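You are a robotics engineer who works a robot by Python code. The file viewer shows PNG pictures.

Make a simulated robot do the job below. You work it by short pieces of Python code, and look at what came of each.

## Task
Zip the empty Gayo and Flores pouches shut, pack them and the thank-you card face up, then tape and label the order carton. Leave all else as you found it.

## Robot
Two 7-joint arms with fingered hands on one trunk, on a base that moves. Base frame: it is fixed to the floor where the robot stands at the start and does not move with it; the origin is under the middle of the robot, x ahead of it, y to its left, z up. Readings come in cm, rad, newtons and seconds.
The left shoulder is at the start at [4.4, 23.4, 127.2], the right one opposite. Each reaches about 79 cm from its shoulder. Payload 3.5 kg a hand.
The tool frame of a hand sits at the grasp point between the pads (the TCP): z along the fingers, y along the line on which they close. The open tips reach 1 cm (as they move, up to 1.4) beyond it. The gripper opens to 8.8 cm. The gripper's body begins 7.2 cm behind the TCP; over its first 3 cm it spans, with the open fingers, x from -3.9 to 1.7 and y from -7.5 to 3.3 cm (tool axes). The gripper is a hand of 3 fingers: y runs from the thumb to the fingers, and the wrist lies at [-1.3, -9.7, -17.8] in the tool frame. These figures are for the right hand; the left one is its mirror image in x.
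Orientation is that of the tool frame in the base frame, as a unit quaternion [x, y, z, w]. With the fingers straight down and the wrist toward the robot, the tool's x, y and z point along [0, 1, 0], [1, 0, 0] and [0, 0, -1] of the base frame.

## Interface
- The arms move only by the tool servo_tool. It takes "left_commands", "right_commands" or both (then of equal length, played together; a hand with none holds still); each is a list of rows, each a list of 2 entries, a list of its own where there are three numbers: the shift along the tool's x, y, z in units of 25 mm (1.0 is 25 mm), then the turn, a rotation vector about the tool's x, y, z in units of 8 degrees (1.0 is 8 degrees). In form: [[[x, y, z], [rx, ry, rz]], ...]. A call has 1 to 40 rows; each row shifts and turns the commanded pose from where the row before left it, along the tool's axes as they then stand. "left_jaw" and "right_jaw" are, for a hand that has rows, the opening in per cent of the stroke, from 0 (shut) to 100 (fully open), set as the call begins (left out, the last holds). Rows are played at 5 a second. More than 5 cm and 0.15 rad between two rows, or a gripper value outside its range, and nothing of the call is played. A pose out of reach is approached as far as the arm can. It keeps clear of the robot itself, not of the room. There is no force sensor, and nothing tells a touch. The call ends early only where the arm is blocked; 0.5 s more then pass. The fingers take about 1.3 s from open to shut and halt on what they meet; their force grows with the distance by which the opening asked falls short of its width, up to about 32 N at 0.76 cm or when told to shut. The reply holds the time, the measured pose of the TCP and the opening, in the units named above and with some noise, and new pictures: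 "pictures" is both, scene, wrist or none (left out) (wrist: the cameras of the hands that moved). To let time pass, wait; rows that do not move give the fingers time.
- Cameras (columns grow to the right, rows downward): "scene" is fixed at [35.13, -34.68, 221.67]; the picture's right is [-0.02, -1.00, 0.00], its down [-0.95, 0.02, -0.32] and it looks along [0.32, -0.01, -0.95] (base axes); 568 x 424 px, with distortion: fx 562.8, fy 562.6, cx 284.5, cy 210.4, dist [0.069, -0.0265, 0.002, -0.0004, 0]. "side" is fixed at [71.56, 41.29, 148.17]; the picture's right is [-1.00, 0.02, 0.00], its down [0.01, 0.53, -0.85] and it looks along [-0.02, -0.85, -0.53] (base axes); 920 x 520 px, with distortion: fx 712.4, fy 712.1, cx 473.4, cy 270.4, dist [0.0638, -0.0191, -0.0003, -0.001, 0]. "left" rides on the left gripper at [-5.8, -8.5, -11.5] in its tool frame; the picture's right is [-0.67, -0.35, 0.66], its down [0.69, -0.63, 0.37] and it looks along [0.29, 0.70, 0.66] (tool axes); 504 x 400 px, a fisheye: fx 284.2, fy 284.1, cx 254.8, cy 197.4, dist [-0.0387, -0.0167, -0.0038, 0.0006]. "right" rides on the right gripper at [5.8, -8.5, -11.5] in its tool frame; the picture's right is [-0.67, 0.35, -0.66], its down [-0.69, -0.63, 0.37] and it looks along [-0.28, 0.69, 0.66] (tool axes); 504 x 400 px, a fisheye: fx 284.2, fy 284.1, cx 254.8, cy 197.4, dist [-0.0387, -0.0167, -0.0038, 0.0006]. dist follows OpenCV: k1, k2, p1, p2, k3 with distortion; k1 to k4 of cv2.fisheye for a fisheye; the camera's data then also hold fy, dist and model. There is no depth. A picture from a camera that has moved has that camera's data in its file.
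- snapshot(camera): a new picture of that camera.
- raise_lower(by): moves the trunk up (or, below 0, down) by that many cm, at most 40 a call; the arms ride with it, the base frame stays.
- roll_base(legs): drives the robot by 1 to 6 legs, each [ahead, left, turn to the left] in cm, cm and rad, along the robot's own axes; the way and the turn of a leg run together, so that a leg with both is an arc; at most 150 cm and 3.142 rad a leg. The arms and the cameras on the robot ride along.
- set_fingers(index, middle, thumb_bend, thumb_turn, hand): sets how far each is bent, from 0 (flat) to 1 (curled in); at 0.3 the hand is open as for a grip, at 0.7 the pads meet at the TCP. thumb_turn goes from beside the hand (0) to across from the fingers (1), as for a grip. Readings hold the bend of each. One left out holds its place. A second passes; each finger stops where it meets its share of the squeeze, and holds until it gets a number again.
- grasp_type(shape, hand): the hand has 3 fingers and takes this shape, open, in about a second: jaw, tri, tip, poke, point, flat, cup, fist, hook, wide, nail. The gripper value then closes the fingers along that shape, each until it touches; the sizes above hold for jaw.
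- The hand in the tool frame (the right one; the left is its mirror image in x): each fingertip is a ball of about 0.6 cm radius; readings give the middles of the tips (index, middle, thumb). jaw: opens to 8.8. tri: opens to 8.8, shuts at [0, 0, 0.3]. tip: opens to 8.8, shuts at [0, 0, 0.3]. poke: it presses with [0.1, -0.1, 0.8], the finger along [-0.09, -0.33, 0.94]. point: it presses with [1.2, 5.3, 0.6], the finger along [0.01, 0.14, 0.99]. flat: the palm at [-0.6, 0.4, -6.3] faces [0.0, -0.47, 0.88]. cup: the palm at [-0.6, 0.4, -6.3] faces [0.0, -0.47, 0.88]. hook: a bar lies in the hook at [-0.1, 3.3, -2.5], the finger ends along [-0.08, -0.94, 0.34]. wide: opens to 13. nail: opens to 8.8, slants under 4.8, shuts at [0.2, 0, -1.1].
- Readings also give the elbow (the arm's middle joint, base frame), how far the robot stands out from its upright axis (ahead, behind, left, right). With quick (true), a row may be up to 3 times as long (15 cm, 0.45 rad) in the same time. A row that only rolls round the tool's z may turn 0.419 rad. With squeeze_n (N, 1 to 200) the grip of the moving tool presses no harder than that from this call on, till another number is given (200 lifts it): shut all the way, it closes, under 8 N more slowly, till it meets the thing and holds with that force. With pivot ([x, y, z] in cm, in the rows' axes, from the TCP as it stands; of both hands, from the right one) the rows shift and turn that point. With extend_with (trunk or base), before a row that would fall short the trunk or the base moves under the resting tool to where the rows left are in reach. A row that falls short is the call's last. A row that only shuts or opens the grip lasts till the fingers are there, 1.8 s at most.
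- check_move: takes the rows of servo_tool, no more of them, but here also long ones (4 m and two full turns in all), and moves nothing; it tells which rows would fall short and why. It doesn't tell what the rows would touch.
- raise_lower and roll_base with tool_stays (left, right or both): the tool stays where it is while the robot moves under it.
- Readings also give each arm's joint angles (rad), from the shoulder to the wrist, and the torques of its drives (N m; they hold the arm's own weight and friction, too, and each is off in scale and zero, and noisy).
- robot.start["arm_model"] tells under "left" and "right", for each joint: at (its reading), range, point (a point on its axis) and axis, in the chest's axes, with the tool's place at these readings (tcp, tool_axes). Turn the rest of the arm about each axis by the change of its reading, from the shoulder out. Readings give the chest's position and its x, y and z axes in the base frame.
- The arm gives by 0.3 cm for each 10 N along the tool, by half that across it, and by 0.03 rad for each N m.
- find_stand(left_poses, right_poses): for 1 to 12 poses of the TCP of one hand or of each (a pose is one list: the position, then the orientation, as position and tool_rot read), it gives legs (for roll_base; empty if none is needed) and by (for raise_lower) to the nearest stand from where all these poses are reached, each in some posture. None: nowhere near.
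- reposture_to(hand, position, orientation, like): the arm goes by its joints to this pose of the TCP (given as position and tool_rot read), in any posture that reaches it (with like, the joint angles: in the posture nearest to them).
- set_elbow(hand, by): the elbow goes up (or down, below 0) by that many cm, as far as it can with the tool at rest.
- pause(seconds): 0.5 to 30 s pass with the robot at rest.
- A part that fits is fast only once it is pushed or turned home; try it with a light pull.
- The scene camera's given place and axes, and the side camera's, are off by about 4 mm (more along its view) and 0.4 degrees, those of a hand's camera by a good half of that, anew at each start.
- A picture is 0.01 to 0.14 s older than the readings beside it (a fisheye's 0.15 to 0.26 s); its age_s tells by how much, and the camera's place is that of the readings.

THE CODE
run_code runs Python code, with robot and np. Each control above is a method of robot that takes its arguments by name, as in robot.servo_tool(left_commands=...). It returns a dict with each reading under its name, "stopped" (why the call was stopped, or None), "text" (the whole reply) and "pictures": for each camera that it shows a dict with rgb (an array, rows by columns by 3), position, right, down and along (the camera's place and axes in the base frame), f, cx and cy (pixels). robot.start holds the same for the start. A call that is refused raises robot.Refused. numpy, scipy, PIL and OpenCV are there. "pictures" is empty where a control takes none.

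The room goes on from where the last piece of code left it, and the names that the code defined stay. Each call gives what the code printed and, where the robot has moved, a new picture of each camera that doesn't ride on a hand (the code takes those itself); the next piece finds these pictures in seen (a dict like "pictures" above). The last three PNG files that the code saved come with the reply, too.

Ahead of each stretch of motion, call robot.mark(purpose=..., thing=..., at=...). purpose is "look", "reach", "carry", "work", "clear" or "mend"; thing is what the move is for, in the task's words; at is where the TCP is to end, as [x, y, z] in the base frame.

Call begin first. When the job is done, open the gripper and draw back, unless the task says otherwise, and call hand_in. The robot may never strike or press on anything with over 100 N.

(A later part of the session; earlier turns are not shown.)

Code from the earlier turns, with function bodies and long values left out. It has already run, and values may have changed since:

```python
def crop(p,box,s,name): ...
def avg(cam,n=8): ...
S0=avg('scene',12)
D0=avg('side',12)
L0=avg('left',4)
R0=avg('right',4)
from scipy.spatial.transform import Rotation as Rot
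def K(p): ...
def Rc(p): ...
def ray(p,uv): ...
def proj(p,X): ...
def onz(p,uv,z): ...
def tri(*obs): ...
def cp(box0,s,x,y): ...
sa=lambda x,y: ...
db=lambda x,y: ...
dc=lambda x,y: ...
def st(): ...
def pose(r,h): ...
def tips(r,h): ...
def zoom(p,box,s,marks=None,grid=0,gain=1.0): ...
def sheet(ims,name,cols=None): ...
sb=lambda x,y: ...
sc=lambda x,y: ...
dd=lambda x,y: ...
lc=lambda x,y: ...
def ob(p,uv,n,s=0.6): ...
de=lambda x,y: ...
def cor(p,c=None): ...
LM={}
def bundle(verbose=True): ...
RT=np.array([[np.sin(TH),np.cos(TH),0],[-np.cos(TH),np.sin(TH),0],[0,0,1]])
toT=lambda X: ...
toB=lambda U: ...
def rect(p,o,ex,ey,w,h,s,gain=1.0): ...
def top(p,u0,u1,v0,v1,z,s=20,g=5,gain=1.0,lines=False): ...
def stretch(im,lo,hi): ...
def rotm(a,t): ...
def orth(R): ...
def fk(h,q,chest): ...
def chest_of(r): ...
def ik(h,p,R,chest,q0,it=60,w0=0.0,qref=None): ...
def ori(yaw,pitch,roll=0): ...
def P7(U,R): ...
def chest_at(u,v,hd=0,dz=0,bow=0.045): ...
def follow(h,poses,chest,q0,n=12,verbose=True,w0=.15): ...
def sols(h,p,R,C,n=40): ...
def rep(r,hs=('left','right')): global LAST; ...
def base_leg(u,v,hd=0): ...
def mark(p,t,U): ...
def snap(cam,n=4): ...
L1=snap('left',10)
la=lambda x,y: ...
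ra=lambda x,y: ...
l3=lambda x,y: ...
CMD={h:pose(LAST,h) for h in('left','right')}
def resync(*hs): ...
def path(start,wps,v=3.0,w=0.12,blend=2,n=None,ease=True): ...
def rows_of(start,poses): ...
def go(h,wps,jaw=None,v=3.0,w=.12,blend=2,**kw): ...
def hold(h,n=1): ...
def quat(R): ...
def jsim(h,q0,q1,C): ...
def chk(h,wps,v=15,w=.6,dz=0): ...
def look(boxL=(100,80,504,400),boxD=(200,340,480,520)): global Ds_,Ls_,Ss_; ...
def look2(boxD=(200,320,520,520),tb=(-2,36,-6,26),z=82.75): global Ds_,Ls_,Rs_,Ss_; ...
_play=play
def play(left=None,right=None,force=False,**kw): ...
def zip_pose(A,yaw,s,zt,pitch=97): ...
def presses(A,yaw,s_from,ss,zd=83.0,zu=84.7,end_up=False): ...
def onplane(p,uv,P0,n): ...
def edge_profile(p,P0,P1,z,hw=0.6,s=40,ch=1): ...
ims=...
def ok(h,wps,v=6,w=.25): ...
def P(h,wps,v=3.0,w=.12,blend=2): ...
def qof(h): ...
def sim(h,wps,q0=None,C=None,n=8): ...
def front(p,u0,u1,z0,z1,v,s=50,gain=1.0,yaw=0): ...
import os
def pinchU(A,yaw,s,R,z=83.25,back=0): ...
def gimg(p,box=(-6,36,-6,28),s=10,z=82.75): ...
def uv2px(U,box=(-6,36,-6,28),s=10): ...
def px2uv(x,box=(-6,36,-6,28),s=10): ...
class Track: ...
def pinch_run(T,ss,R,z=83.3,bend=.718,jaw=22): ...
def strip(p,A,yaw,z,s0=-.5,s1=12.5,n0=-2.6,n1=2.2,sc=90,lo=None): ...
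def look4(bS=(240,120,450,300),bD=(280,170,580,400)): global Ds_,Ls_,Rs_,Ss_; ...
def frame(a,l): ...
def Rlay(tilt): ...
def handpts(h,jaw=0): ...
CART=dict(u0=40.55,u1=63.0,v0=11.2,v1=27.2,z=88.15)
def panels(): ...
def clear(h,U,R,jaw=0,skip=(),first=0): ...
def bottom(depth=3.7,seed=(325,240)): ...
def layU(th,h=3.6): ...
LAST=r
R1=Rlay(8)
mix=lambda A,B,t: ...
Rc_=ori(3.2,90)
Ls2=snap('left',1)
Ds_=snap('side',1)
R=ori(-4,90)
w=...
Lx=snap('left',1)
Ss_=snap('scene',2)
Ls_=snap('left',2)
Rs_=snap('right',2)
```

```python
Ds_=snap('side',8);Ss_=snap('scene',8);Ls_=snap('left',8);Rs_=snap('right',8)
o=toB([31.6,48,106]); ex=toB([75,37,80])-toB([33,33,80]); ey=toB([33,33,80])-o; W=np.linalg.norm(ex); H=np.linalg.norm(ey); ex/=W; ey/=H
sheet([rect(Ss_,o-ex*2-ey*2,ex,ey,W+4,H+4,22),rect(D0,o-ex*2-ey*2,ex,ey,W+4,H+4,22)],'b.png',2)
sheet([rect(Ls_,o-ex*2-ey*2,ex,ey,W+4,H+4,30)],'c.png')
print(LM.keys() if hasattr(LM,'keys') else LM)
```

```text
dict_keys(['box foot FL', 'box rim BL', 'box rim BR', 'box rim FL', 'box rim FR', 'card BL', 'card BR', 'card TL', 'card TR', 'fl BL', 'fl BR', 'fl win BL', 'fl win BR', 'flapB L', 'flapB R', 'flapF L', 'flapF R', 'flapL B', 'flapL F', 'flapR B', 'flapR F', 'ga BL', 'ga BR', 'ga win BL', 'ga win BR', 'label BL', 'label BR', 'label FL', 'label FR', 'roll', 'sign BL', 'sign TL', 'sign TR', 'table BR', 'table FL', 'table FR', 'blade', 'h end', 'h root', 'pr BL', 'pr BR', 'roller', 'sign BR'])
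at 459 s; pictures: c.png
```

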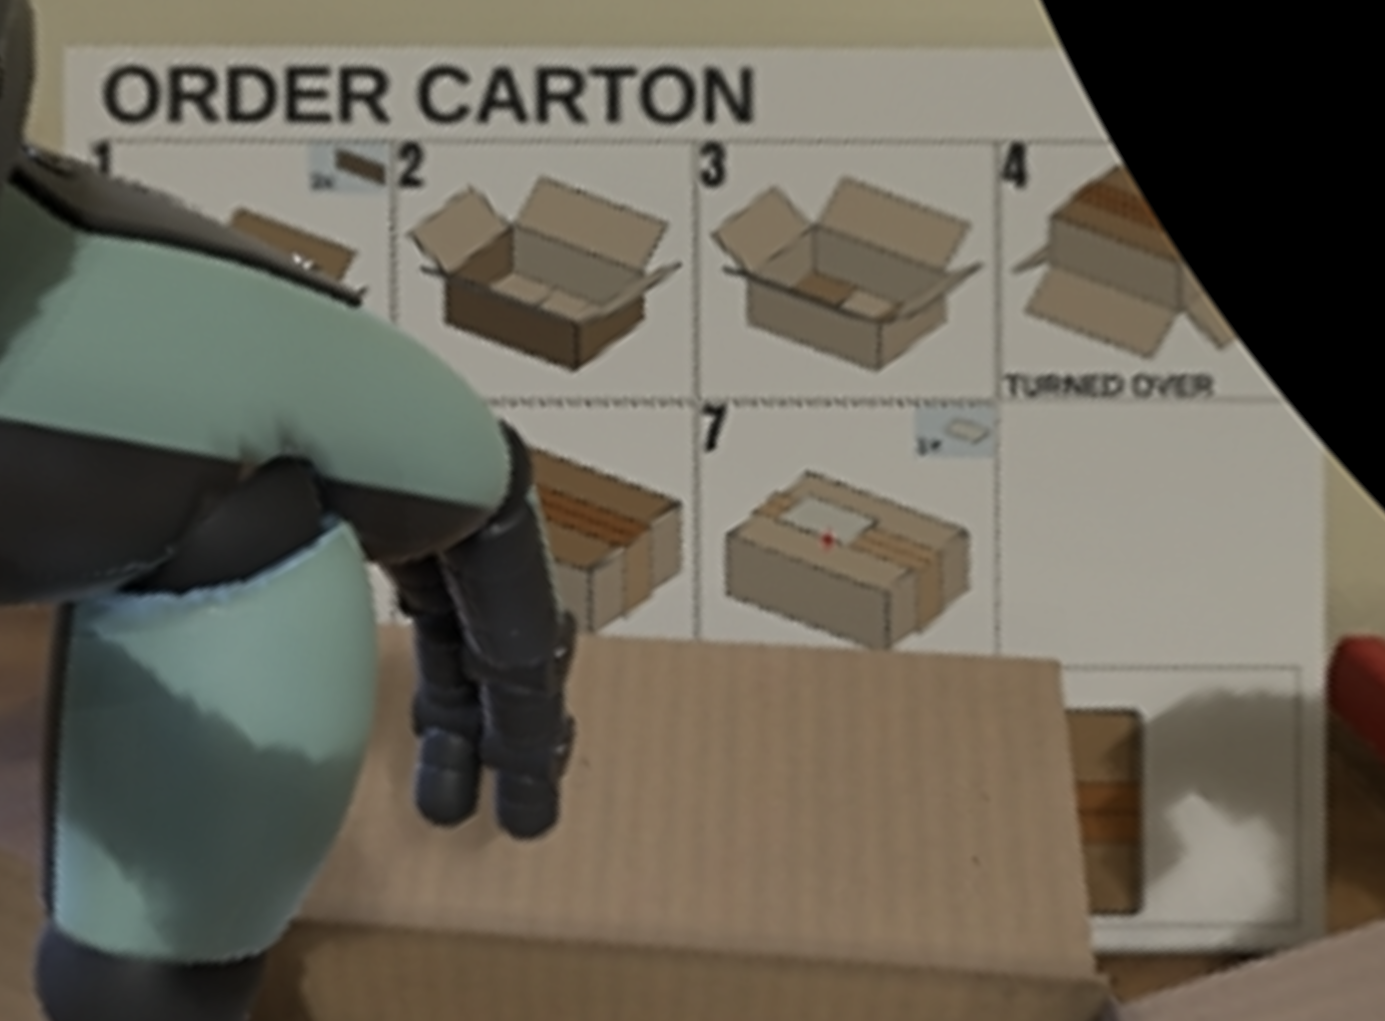

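```python
S0['cam']='scene'
sheet([rect(S0,o-ex*2+ey*9,ex,ey,W+4,H-7,36),rect(D0,o-ex*2+ey*9,ex,ey,W+4,H-7,36)],'d.png',1)
```

```text
at 459 s; pictures: d.png
```

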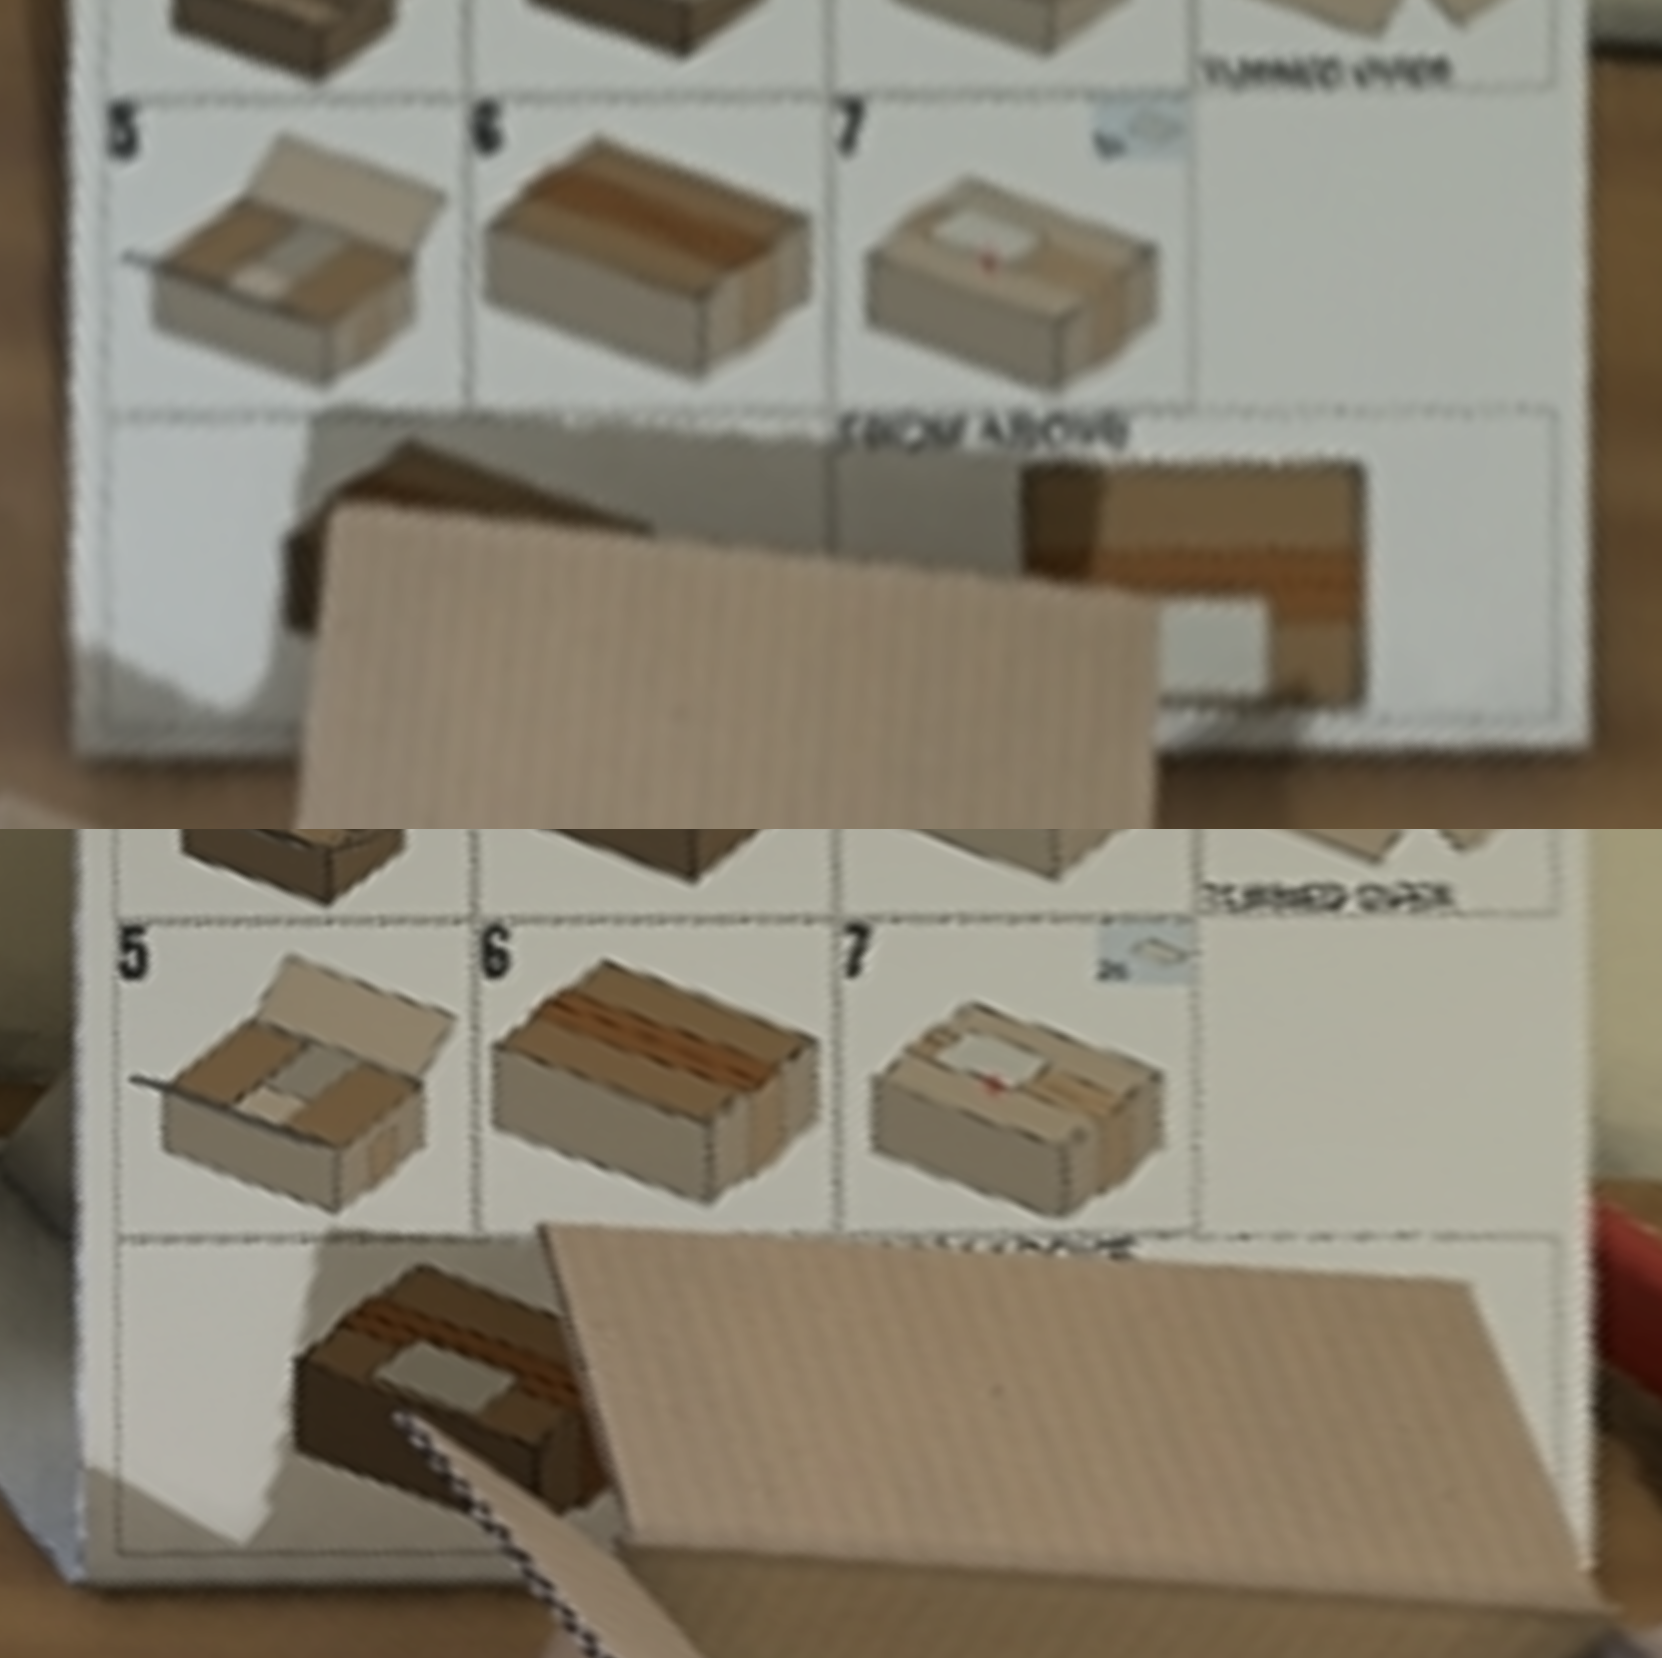

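```python
R0['cam']='right';R1['cam']='right';L0['cam']='left';L1['cam']='left'
def crop_at(p,U,half,s,gain=1.3):
    c=proj(cor(p),toB(U)); 
    return zoom(p,(int(c[0]-half),int(c[1]-half),int(c[0]+half),int(c[1]+half)),s,None,20,gain)
ims=[top(Ss_,72,98,14,56,85,22,gain=1.3),crop_at(Ds_,[83,33,84],70,6.5)]
sheet(ims,'b.png')
ims=[]
for p in (R0,L0,L1,R1,Ls_,Rs_):
    print(toT(p['position']),proj(cor(p),toB([83,28,84])))
    ims.append(zoom(p,(0,0,504,400),1.2,None,50,1.3))
sheet(ims,'c.png',3)
```

```text
Traceback (most recent call last):
  File "code144", line 1, in <module>
    R0['cam']='right';R1['cam']='right';L0['cam']='left';L1['cam']='left'
                      ~~^^^^^^^
IndexError: only integers, slices (`:`), ellipsis (`...`), numpy.newaxis (`None`) and integer or boolean arrays are valid indices
at 459 s; pictures: none, as the robot has not moved
```

```python
def crop_at(p,U,half,s,gain=1.3):
    c=proj(cor(p),toB(U)); 
    return zoom(p,(int(c[0]-half),int(c[1]-half),int(c[0]+half),int(c[1]+half)),s,None,20,gain)
ims=[top(Ss_,72,98,14,56,85,22,gain=1.3),crop_at(Ds_,[83,33,84],70,6.5)]
sheet(ims,'b.png')
ims=[]
for nm in ('R0','L0','L1','Ls_','Rs_'):
    p=globals()[nm]
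    if not isinstance(p,dict): continue
    p.setdefault('cam','left' if nm[0]=='L' else 'right')
    print(nm,toT(p['position']),proj(cor(p),toB([83,28,84])))
    ims.append(zoom(p,(0,0,504,400),1.2,None,50,1.3))
sheet(ims,'c.png',3)
print(os.listdir('pics')[:20],len(os.listdir('pics')))
```

```text
R0 [ 72.78 -30.79 104.87] [388.82 234.27]
L0 [ 38.15 -36.2  125.98] [501.1   -0.47]
L1 [ 59.99   4.81 125.91] [451.96 110.12]
Ls_ [ 52.96   9.31 107.25] [433.42  23.63]
Rs_ [ 84.93   4.44 109.87] [211.09 410.85]
['222_right.json', '459_right.png', '001_scene.png', '576_scene.json', '124_side.json', '273_left.json', '544_left.json', '595_side.png', '627_left.png', '558_scene.png', '687_left.png', '460_side.png', '609_left.json', '374_scene.json', '482_scene.json', '321_scene.png', '1056_side.json', '371_left.png', '107_side.json', '511_scene.json'] 1878
at 459 s; pictures: b.png, c.png
```

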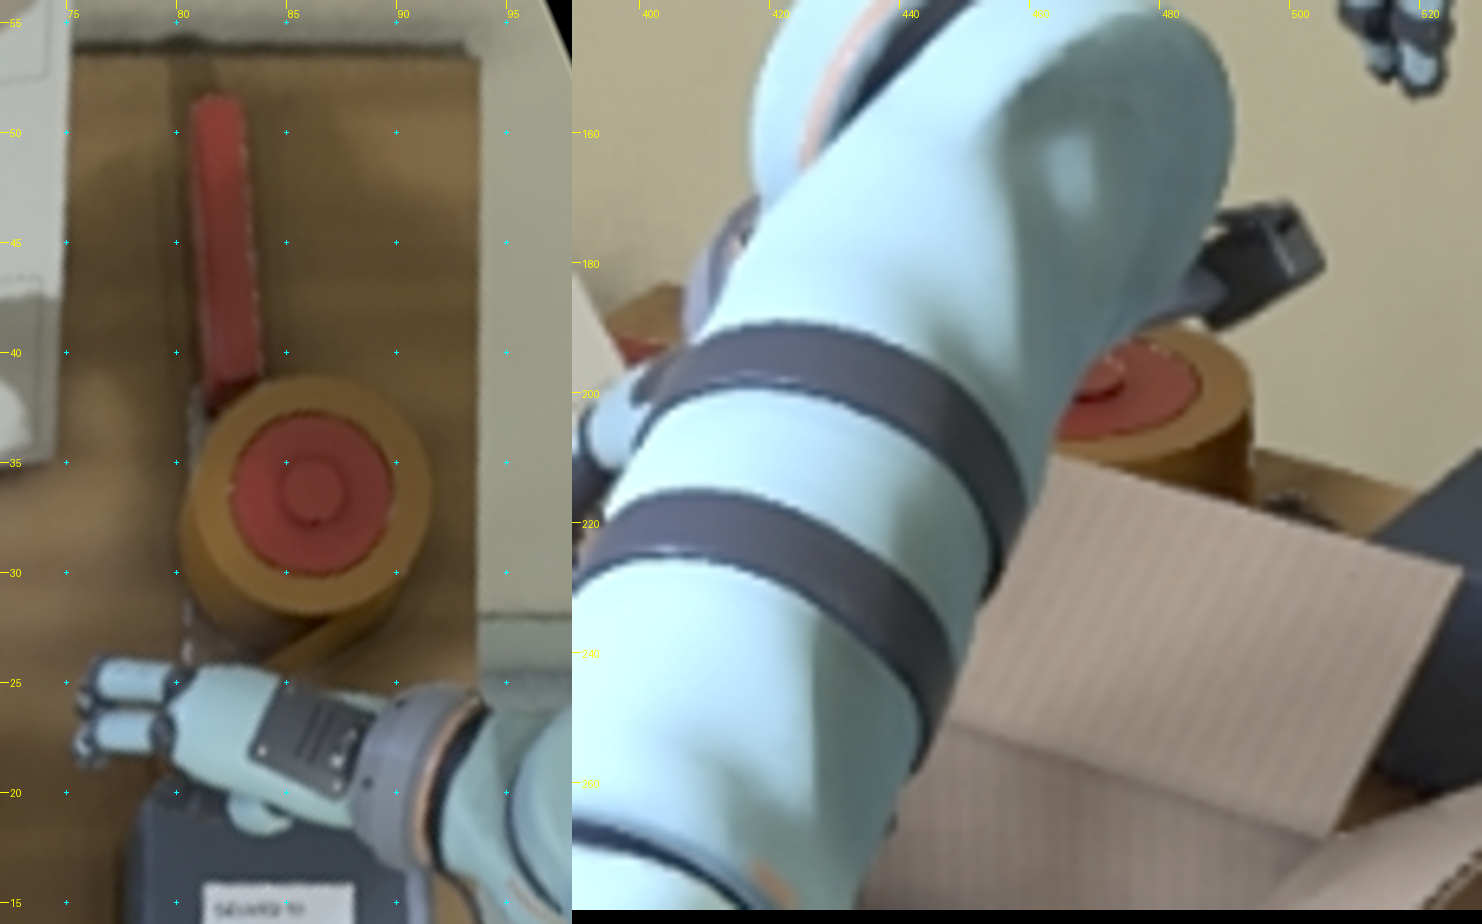

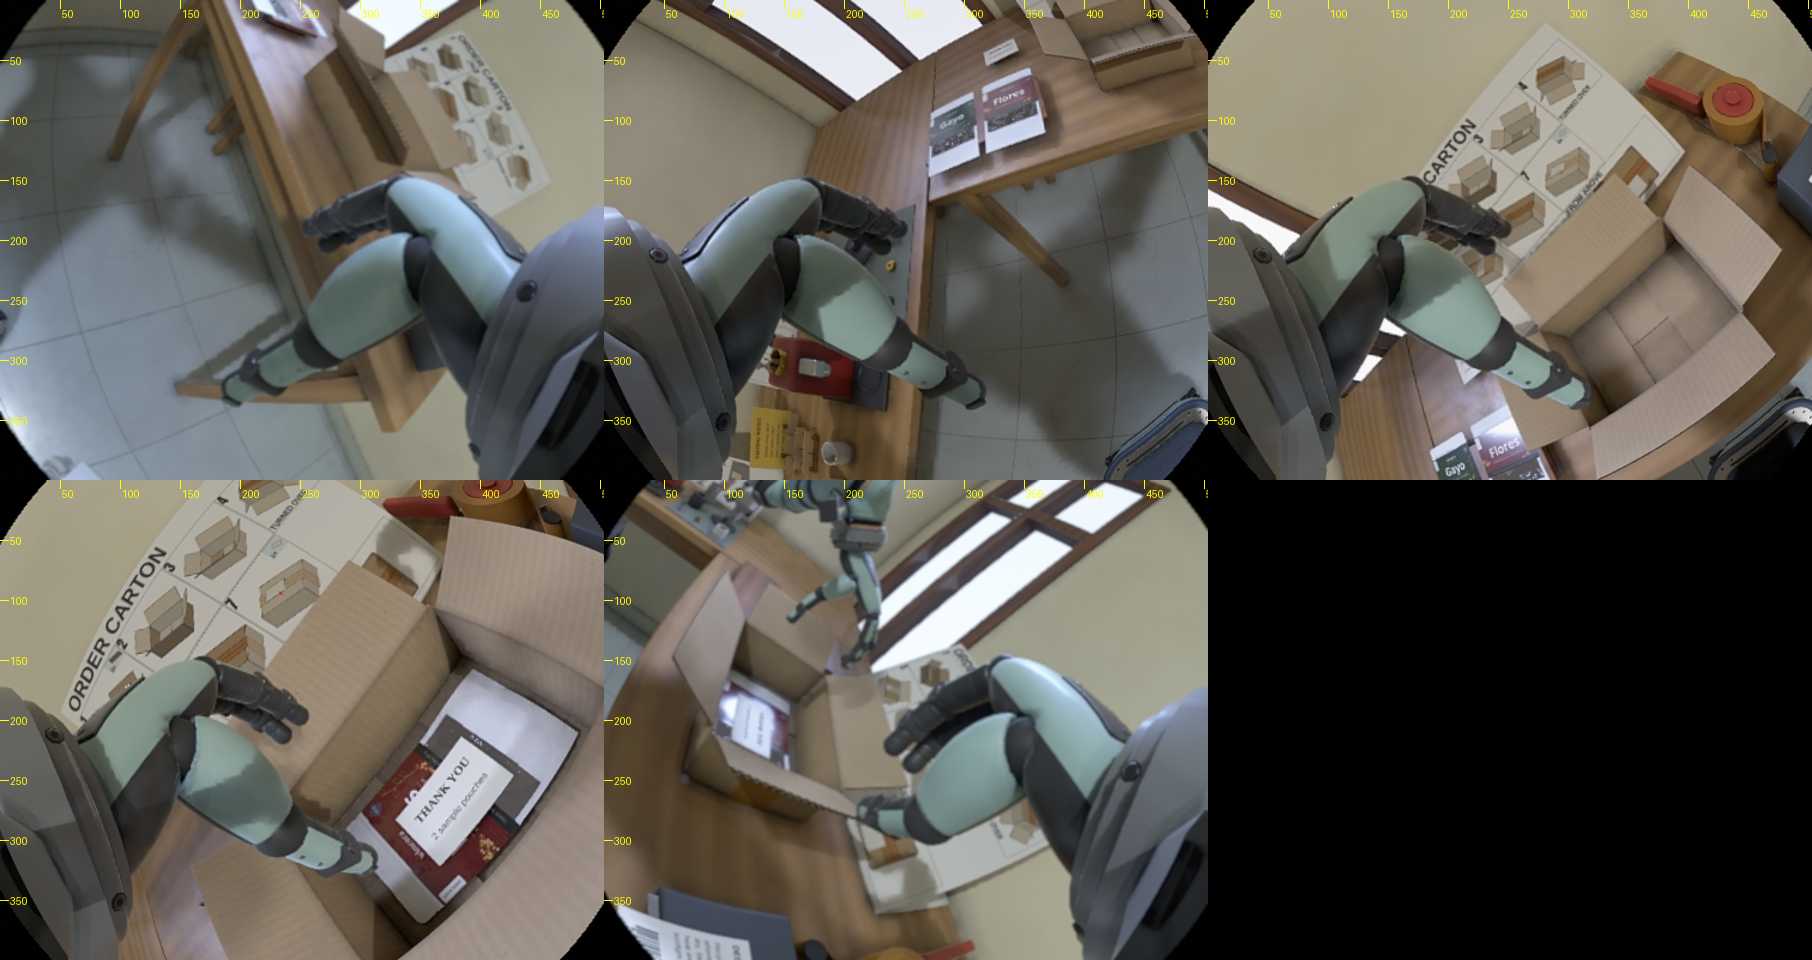

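```python
ims=[top(S0,74,96,16,42,85,36,gain=1.6),crop_at(L1,[83,29,84],45,10.4,1.7)]
sheet(ims,'b.png')
sheet([crop_at(Ls_,[83,26,84],40,10,1.8),crop_at(D0,[83,33,84],60,7,1.5)],'c.png')
for k in ('blade','h end','h root','roller','roll','pr BL','pr BR','box rim FL','box rim FR','box rim BL','box rim BR','flapB L','flapB R','flapF L','flapF R','flapL B','flapL F','flapR B','flapR F','sign BR','sign TR','sign BL','sign TL','table BR'): print(k,toT(LM[k]))
```

```text
blade [83.05 23.91 85.39]
h end [81.98 51.81 84.23]
h root [83.01 39.29 84.38]
roller [81.04 22.65 85.07]
roll [86.   33.28 85.89]
pr BL [78.44 19.16 87.13]
pr BR [90.06 18.92 87.31]
box rim FL [40.51 11.26 88.05]
box rim FR [62.89 11.18 88.18]
box rim BL [40.66 27.27 88.26]
box rim BR [63.12 27.11 88.19]
flapB L [41.02 34.18 92.62]
flapB R [62.93 34.25 92.61]
flapF L [40.87  4.42 92.65]
flapF R [62.6   4.36 92.74]
flapL B [33.8  27.18 92.09]
flapL F [33.71 11.89 92.27]
flapR B [69.87 26.84 92.35]
flapR F [69.83 11.47 92.43]
sign BR [74.98 37.26 80.14]
sign TR [ 73.45  52.05 106.21]
sign BL [33.13 33.1  80.23]
sign TL [ 31.69  47.94 106.29]
table BR [94.94 56.2  79.79]
at 459 s; pictures: b.png, c.png
```

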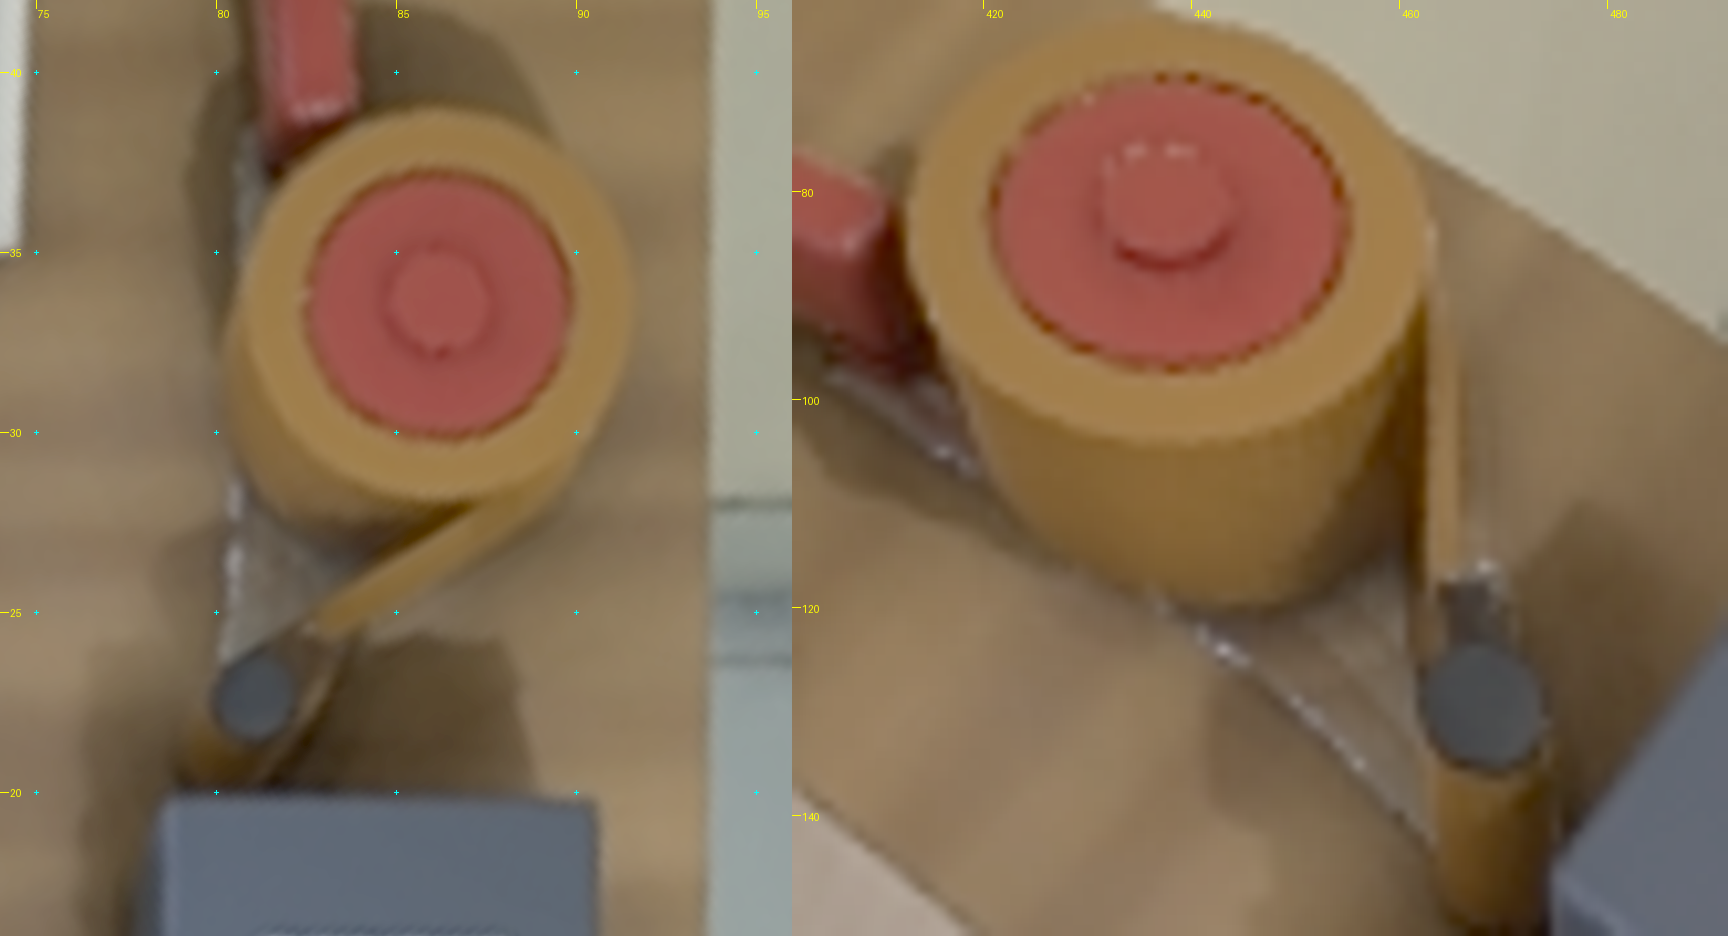

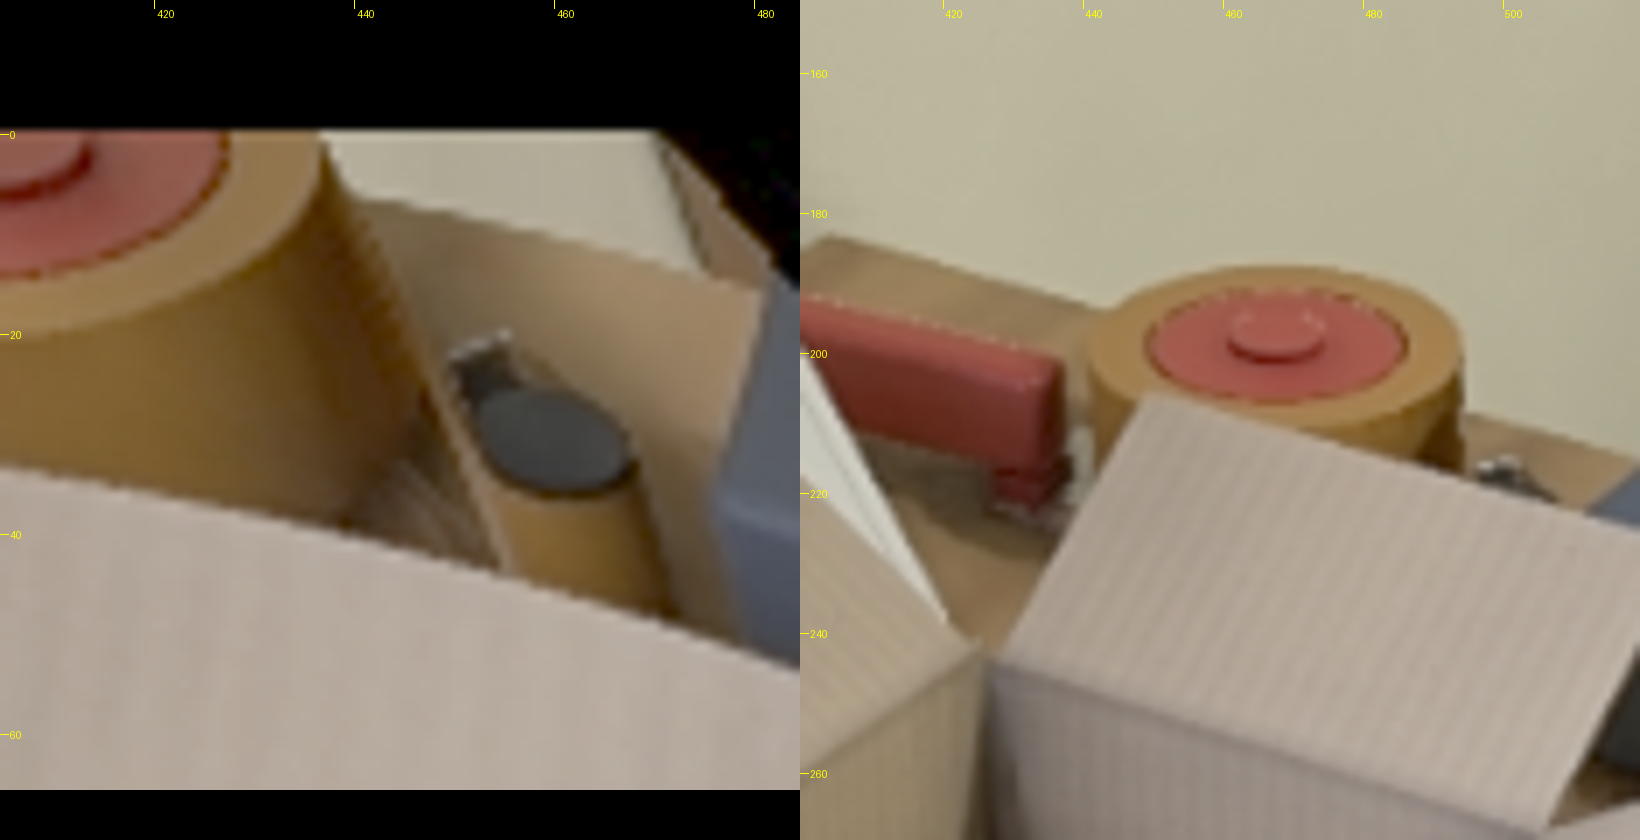

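```python
def avgsync(h,n=10):
    # mean of the hand camera's reported place and axes -> tool pose, less the known sag
    Pq=[];Rq=[]
    for i in range(n):
        p=robot.snapshot(camera=h)['pictures'][h]; Pq.append(p['position']); Rq.append(np.stack([p['right'],p['down'],p['along']],1))
    return np.mean(Pq,0),Rot.from_matrix(Rq).mean().as_matrix(),np.std(Pq,0)
print(avgsync('right')[2], toT(CMD['right'][0]), toT(pose(LAST,'right')[0]))
def flap_pose(side,ang,rad,pitch,jaw,yaw=None,along=None):
    c=CART; s=-1 if side=='L' else 1; a=np.radians(ang)
    F=np.array([(c['u0'] if s<0 else c['u1'])+s*rad*np.cos(a),19.2 if along is None else along,c['z']+rad*np.sin(a)])
    R=ori(s*80 if yaw is None else yaw,pitch); return F-RT.T@(R@np.array([-.2*s,.6+.0435*jaw,.3])),R
arc1=[(30,10.6,48),(10,7.6,46),(30,6.7,47),(55,6.2,52),(80,6.0,60),(100,6.0,68)]
arc2=[(120,6.0,75),(145,6.0,82),(170,6.0,87)]
W={}
for h,sd in(('left','L'),('right','R')):
    w=[flap_pose(sd,a,rd,pt+(3 if sd=='R' else 0),45) for a,rd,pt in arc1]+[flap_pose(sd,a,rd,pt,5) for a,rd,pt in arc2]
    pre=[([36,19,99],ori(-55,70))] if sd=='L' else []
    W[h]=(pre,w); print(h,ok(h,pre+w))
    for x in w: print('  ',x[0],clear(h,x[0],x[1],45,skip=('f'+sd,)), 'cam',(x[0]+RT.T@x[1]@np.array([6.3*(1 if sd=='R' else -1),-9.6,-12.6])))
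```

```text
[0. 0. 0.] [ 76.  16. 103.] [ 76.26  15.12 103.05]
left (True, [4, 7, 8, 9, 10, 11, 12, 13, 14, 15], 'every row is in reach')
   [29.34 18.64 91.96] {'table': (9.4, 2), 'wL': (9.7, 0), 'wF': (12.0, 0)} cam [15.1   9.73 94.9 ]
   [31.08 18.65 87.91] {'table': (5.3, 2), 'wL': (6.7, 0), 'wF': (9.7, 0)} cam [16.76  9.72 90.3 ]
   [32.74 18.64 89.98] {'wL': (5.8, 0), 'table': (7.4, 2), 'wF': (9.0, 0)} cam [18.46  9.73 92.64]
   [34.86 18.62 91.89] {'wL': (5.3, 0), 'wF': (8.7, 0), 'fF': (8.7, 0)} cam [20.87  9.76 95.91]
   [37.21 18.59 93.04] {'wL': (5.2, 0), 'wF': (8.6, 0), 'fF': (8.6, 0)} cam [23.92  9.85 99.15]
   [39.18 18.57 93.38] {'wL': (4.6, 2), 'wF': (8.0, 2), 'fF': (8.0, 2)} cam [ 26.86  10.   101.47]
   [42.73 18.85 93.42] {'wL': (3.5, 2), 'wF': (7.6, 2), 'fF': (7.6, 2)} cam [ 31.48  10.47 103.11]
   [44.66 18.86 91.77] {'wL': (2.6, 2), 'wF': (7.0, 2), 'fF': (7.0, 2)} cam [ 34.67  10.7  102.92]
   [45.67 18.86 89.45] {'wL': (1.8, 9), 'wB': (6.1, 6), 'fB': (6.1, 6)} cam [ 36.68  10.88 101.53]
right (True, [2, 3, 4, 5, 6, 7, 8, 9, 10], 'every row is in reach')
   [74.29 18.63 92.07] {'table': (9.6, 2), 'wR': (9.7, 0), 'wF': (12.0, 0)} cam [88.35  9.75 95.82]
   [72.54 18.63 88.02] {'table': (5.5, 2), 'wR': (6.7, 0), 'wF': (9.7, 0)} cam [86.73  9.74 91.23]
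   [70.89 18.63 90.09] {'wR': (5.8, 0), 'table': (7.6, 2), 'wF': (9.0, 0)} cam [85.01  9.74 93.57]
   [68.75 18.61 92.01] {'wR': (5.3, 0), 'wF': (8.7, 0), 'fF': (8.7, 0)} cam [82.52  9.78 96.82]
   [66.39 18.58 93.17] {'wR': (5.2, 0), 'wF': (8.6, 0), 'fF': (8.6, 0)} cam [ 79.35   9.9  100.03]
   [64.4  18.57 93.51] {'wR': (4.8, 2), 'wF': (8.1, 2), 'fF': (8.1, 2)} cam [ 76.29  10.07 102.3 ]
   [60.82 18.85 93.42] {'wR': (3.5, 2), 'wF': (7.6, 2), 'fF': (7.6, 2)} cam [ 72.07  10.47 103.11]
   [58.89 18.86 91.77] {'wR': (2.6, 2), 'wF': (7.0, 2), 'fF': (7.0, 2)} cam [ 68.88  10.7  102.92]
   [57.88 18.86 89.45] {'wR': (1.8, 9), 'wB': (6.1, 6), 'fB': (6.1, 6)} cam [ 66.87  10.88 101.53]
at 459 s; pictures: scene, side
```

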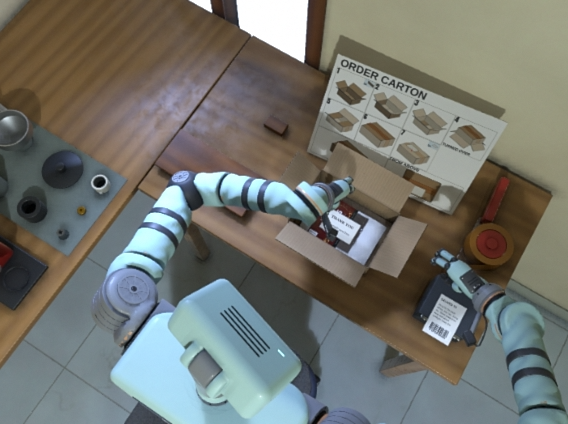

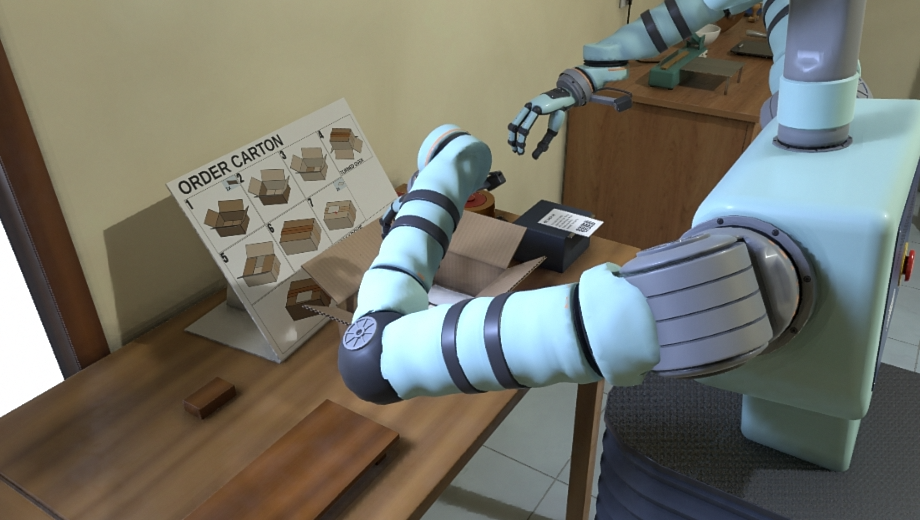

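```python
import time
resync('right')
S=snap('scene',4); D=snap('side',4)
sheet([zoom(S,(0,0,568,424),2.0,None,50,1.1)],'b.png')
sheet([zoom(D,(0,0,920,520),1.5,None,50,1.1)],'c.png')
look4()
```

```text
(p, box, s, marks=None, grid=0, gain=1.0)
at 459 s; pictures: b.png, c.png, a.png
```

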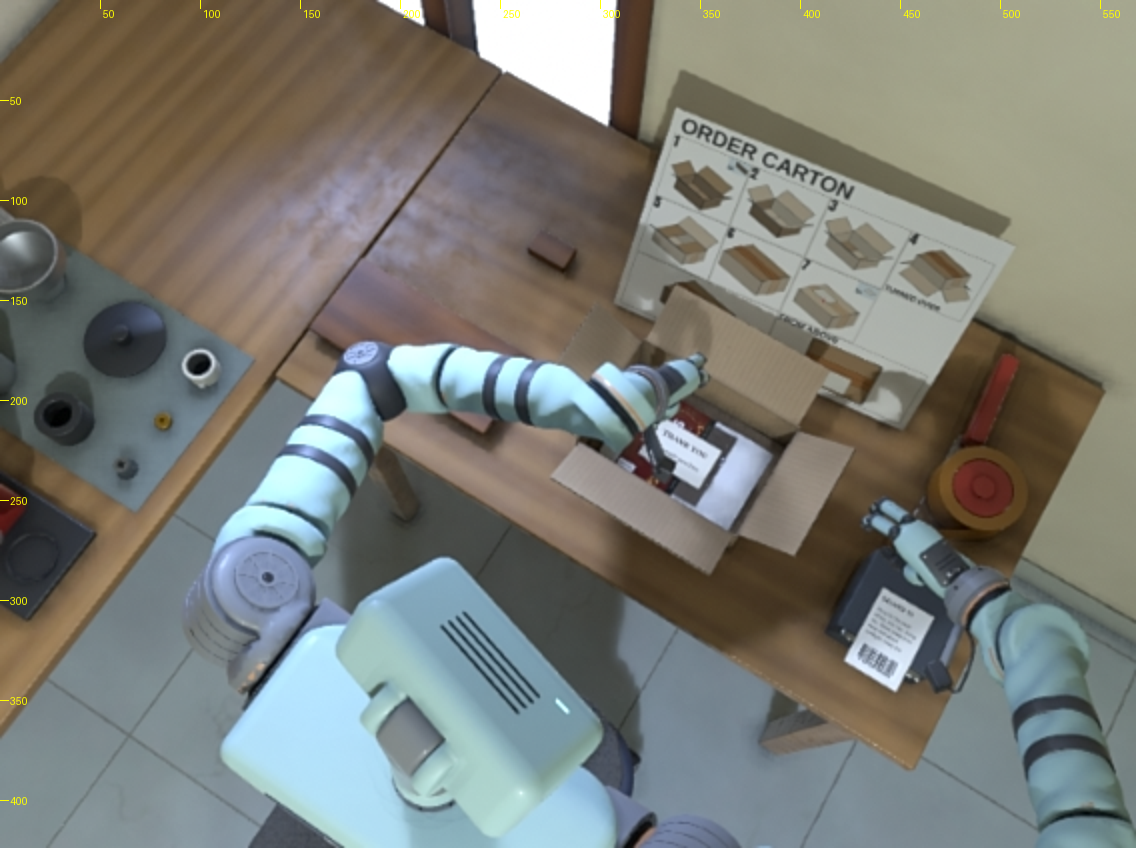

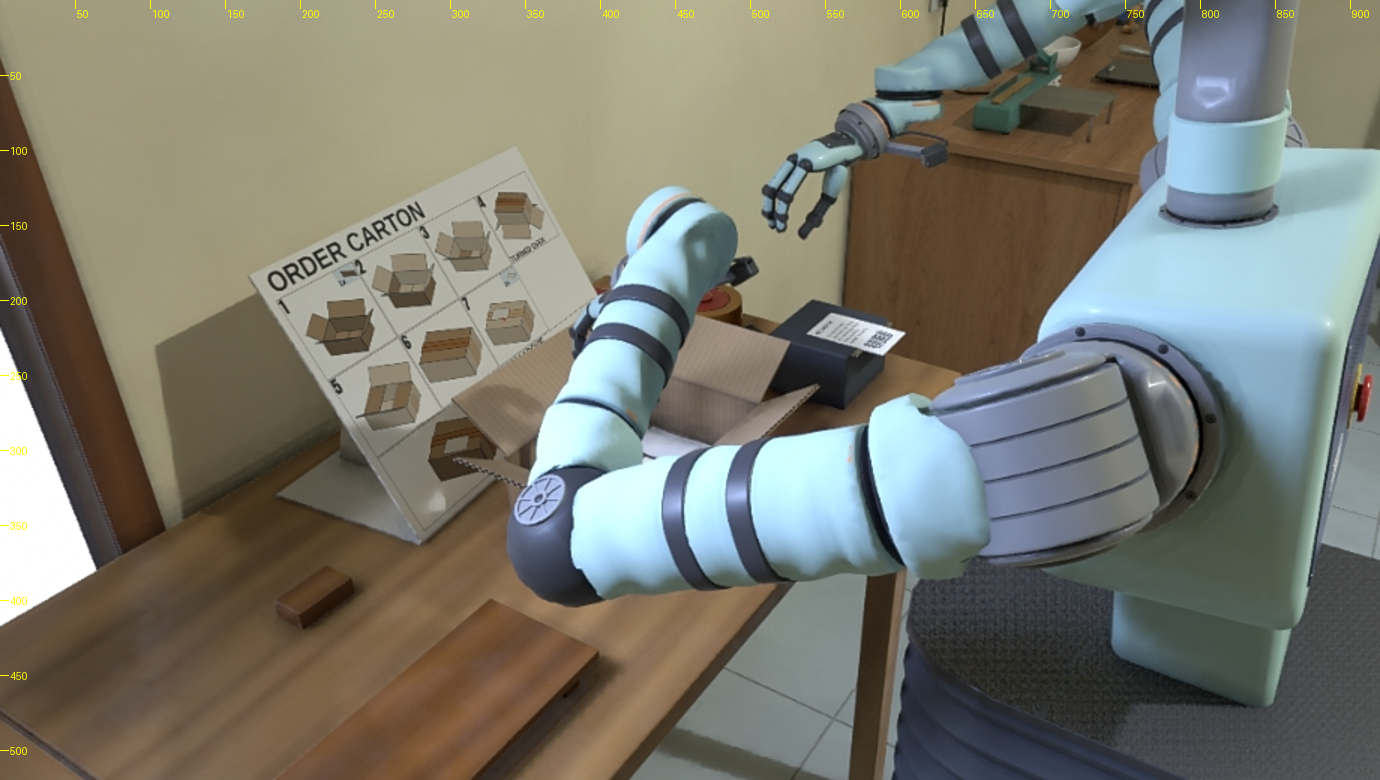

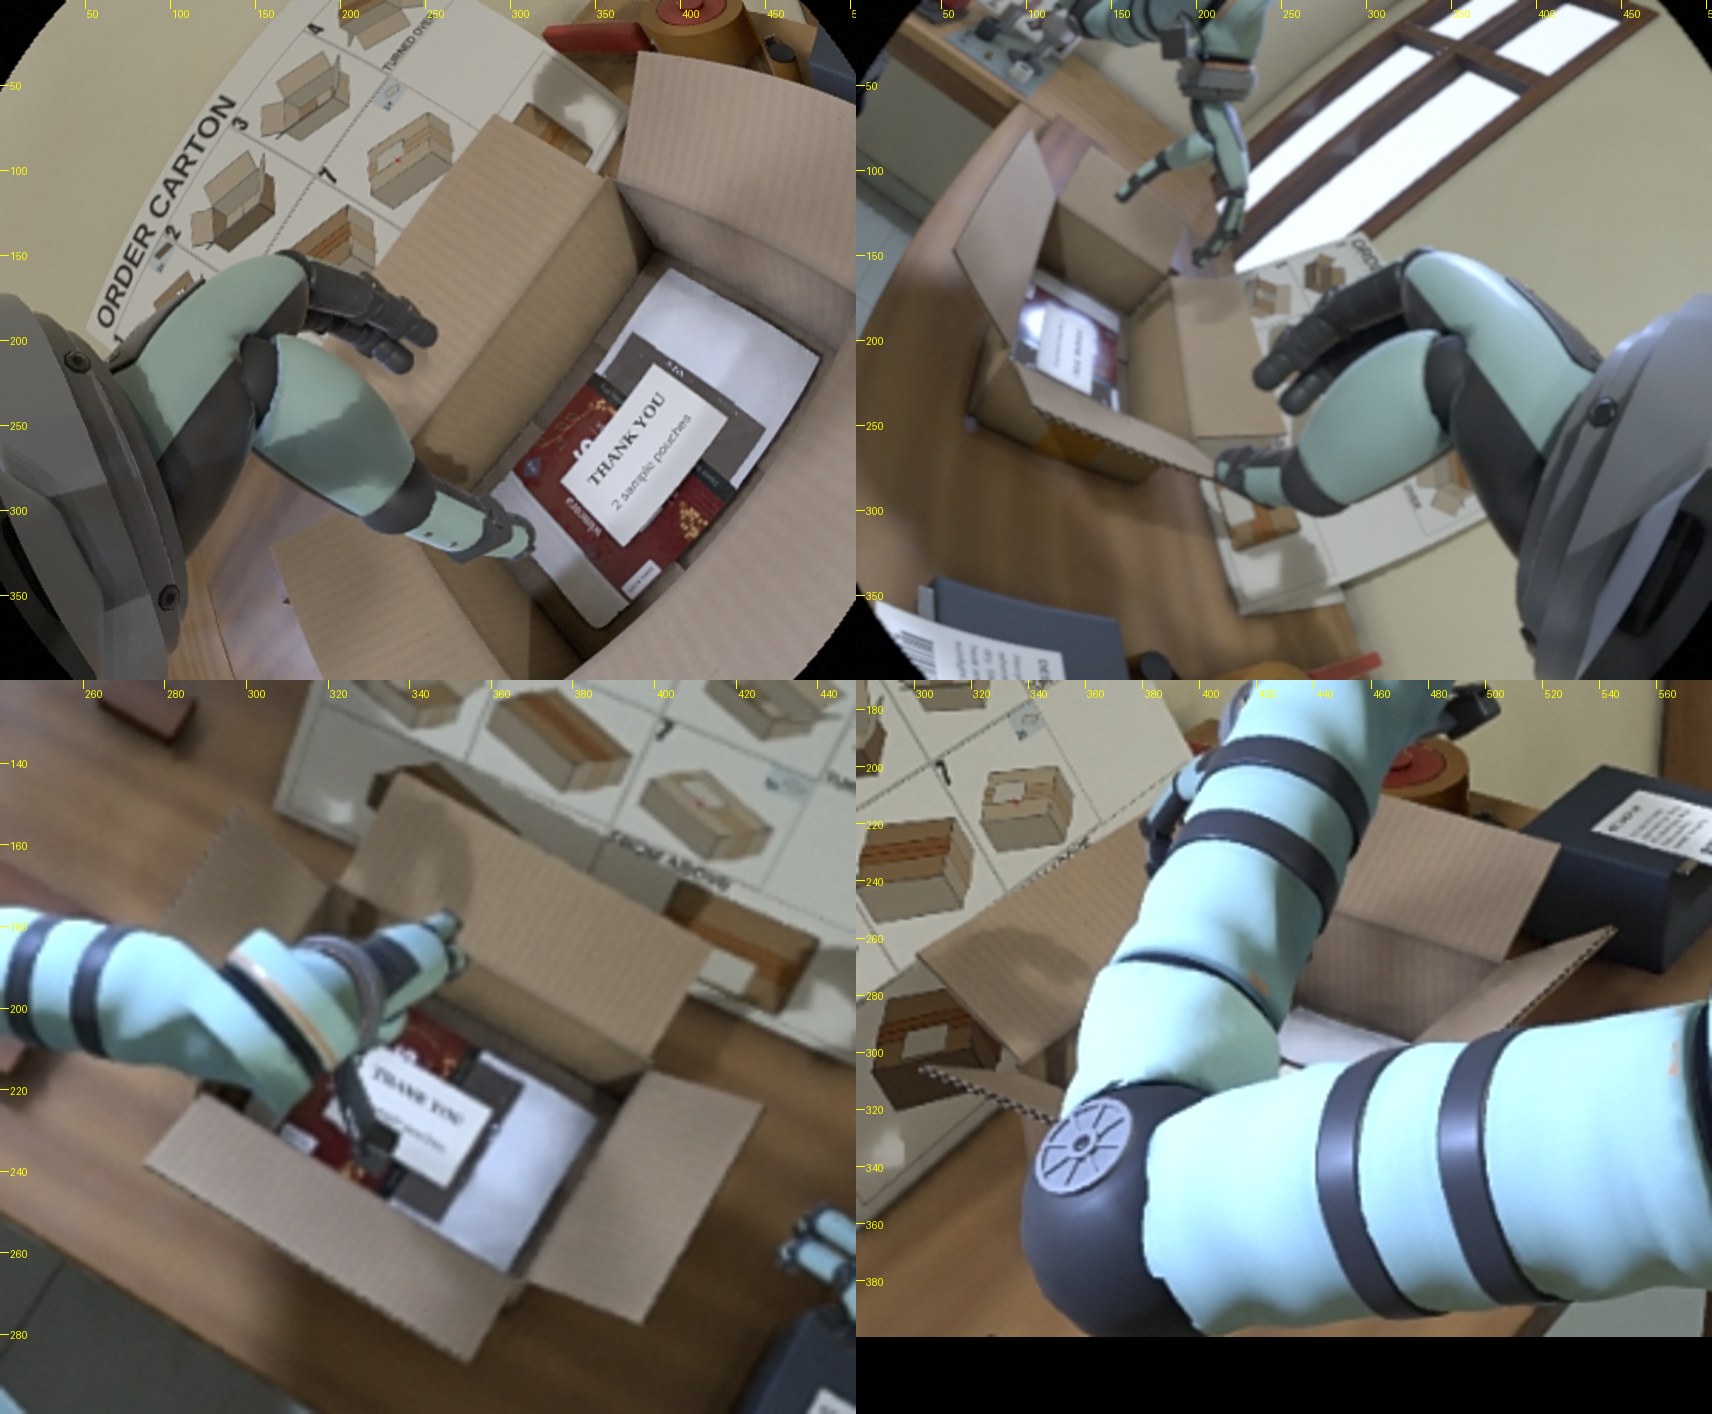

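```python
def P2(wl,wr,v=3.0,w=.12,blend=2):
    a=P('left',wl,v,w,blend); b=P('right',wr,v,w,blend); n=max(len(a),len(b))
    f=lambda h,wps: path(CMD[h],[(toB(x[0]),)+tuple(x[1:]) for x in wps],v,w,blend,n=n)
    return f('left',wl),f('right',wr)
wl=W['left'][0]+W['left'][1][0:2]; wr=W['right'][1][0:2]
for h,ws in(('left',wl),('right',wr)):
    for x in ws: print(h,np.round(x[0],1),clear(h,x[0],x[1],45))
a,b=P2(wl,wr,2.6,.13)
print(len(a))
for h,ps in(('left',a),('right',b)):
    m=min((list(clear(h,toT(p),R,60).items())[0][::-1] for p,R in ps)); print(h,m)
print(_play(left=a,right=b,check=True))
```

```text
left [36 19 99] {'fL': (4.7, 2), 'wL': (10.8, 2), 'fB': (12.4, 1)}
left [29.3 18.6 92. ] {'fL': (1.8, 0), 'table': (9.4, 2), 'wL': (9.7, 0)}
left [31.1 18.6 87.9] {'fL': (0.7, 3), 'table': (5.3, 2), 'wL': (6.7, 0)}
right [74.3 18.6 92.1] {'fR': (1.8, 0), 'table': (9.6, 2), 'wR': (9.7, 0)}
right [72.5 18.6 88. ] {'fR': (0.6, 3), 'table': (5.5, 2), 'wR': (6.7, 0)}
15
left ((0.2, 3), 'fL')
right ((0.1, 3), 'fR')
every row is in reach
left fingertips at the last pose, as now bent (base frame): [[86.0, -36.5, 90.5], [87.3, -37.0, 90.4], [88.9, -30.9, 84.5]]
right fingertips at the last pose, as now bent (base frame): [[65.9, -66.5, 89.0], [67.0, -67.4, 89.0], [64.3, -68.9, 86.6]]
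at 459 s; pictures: scene, side
```

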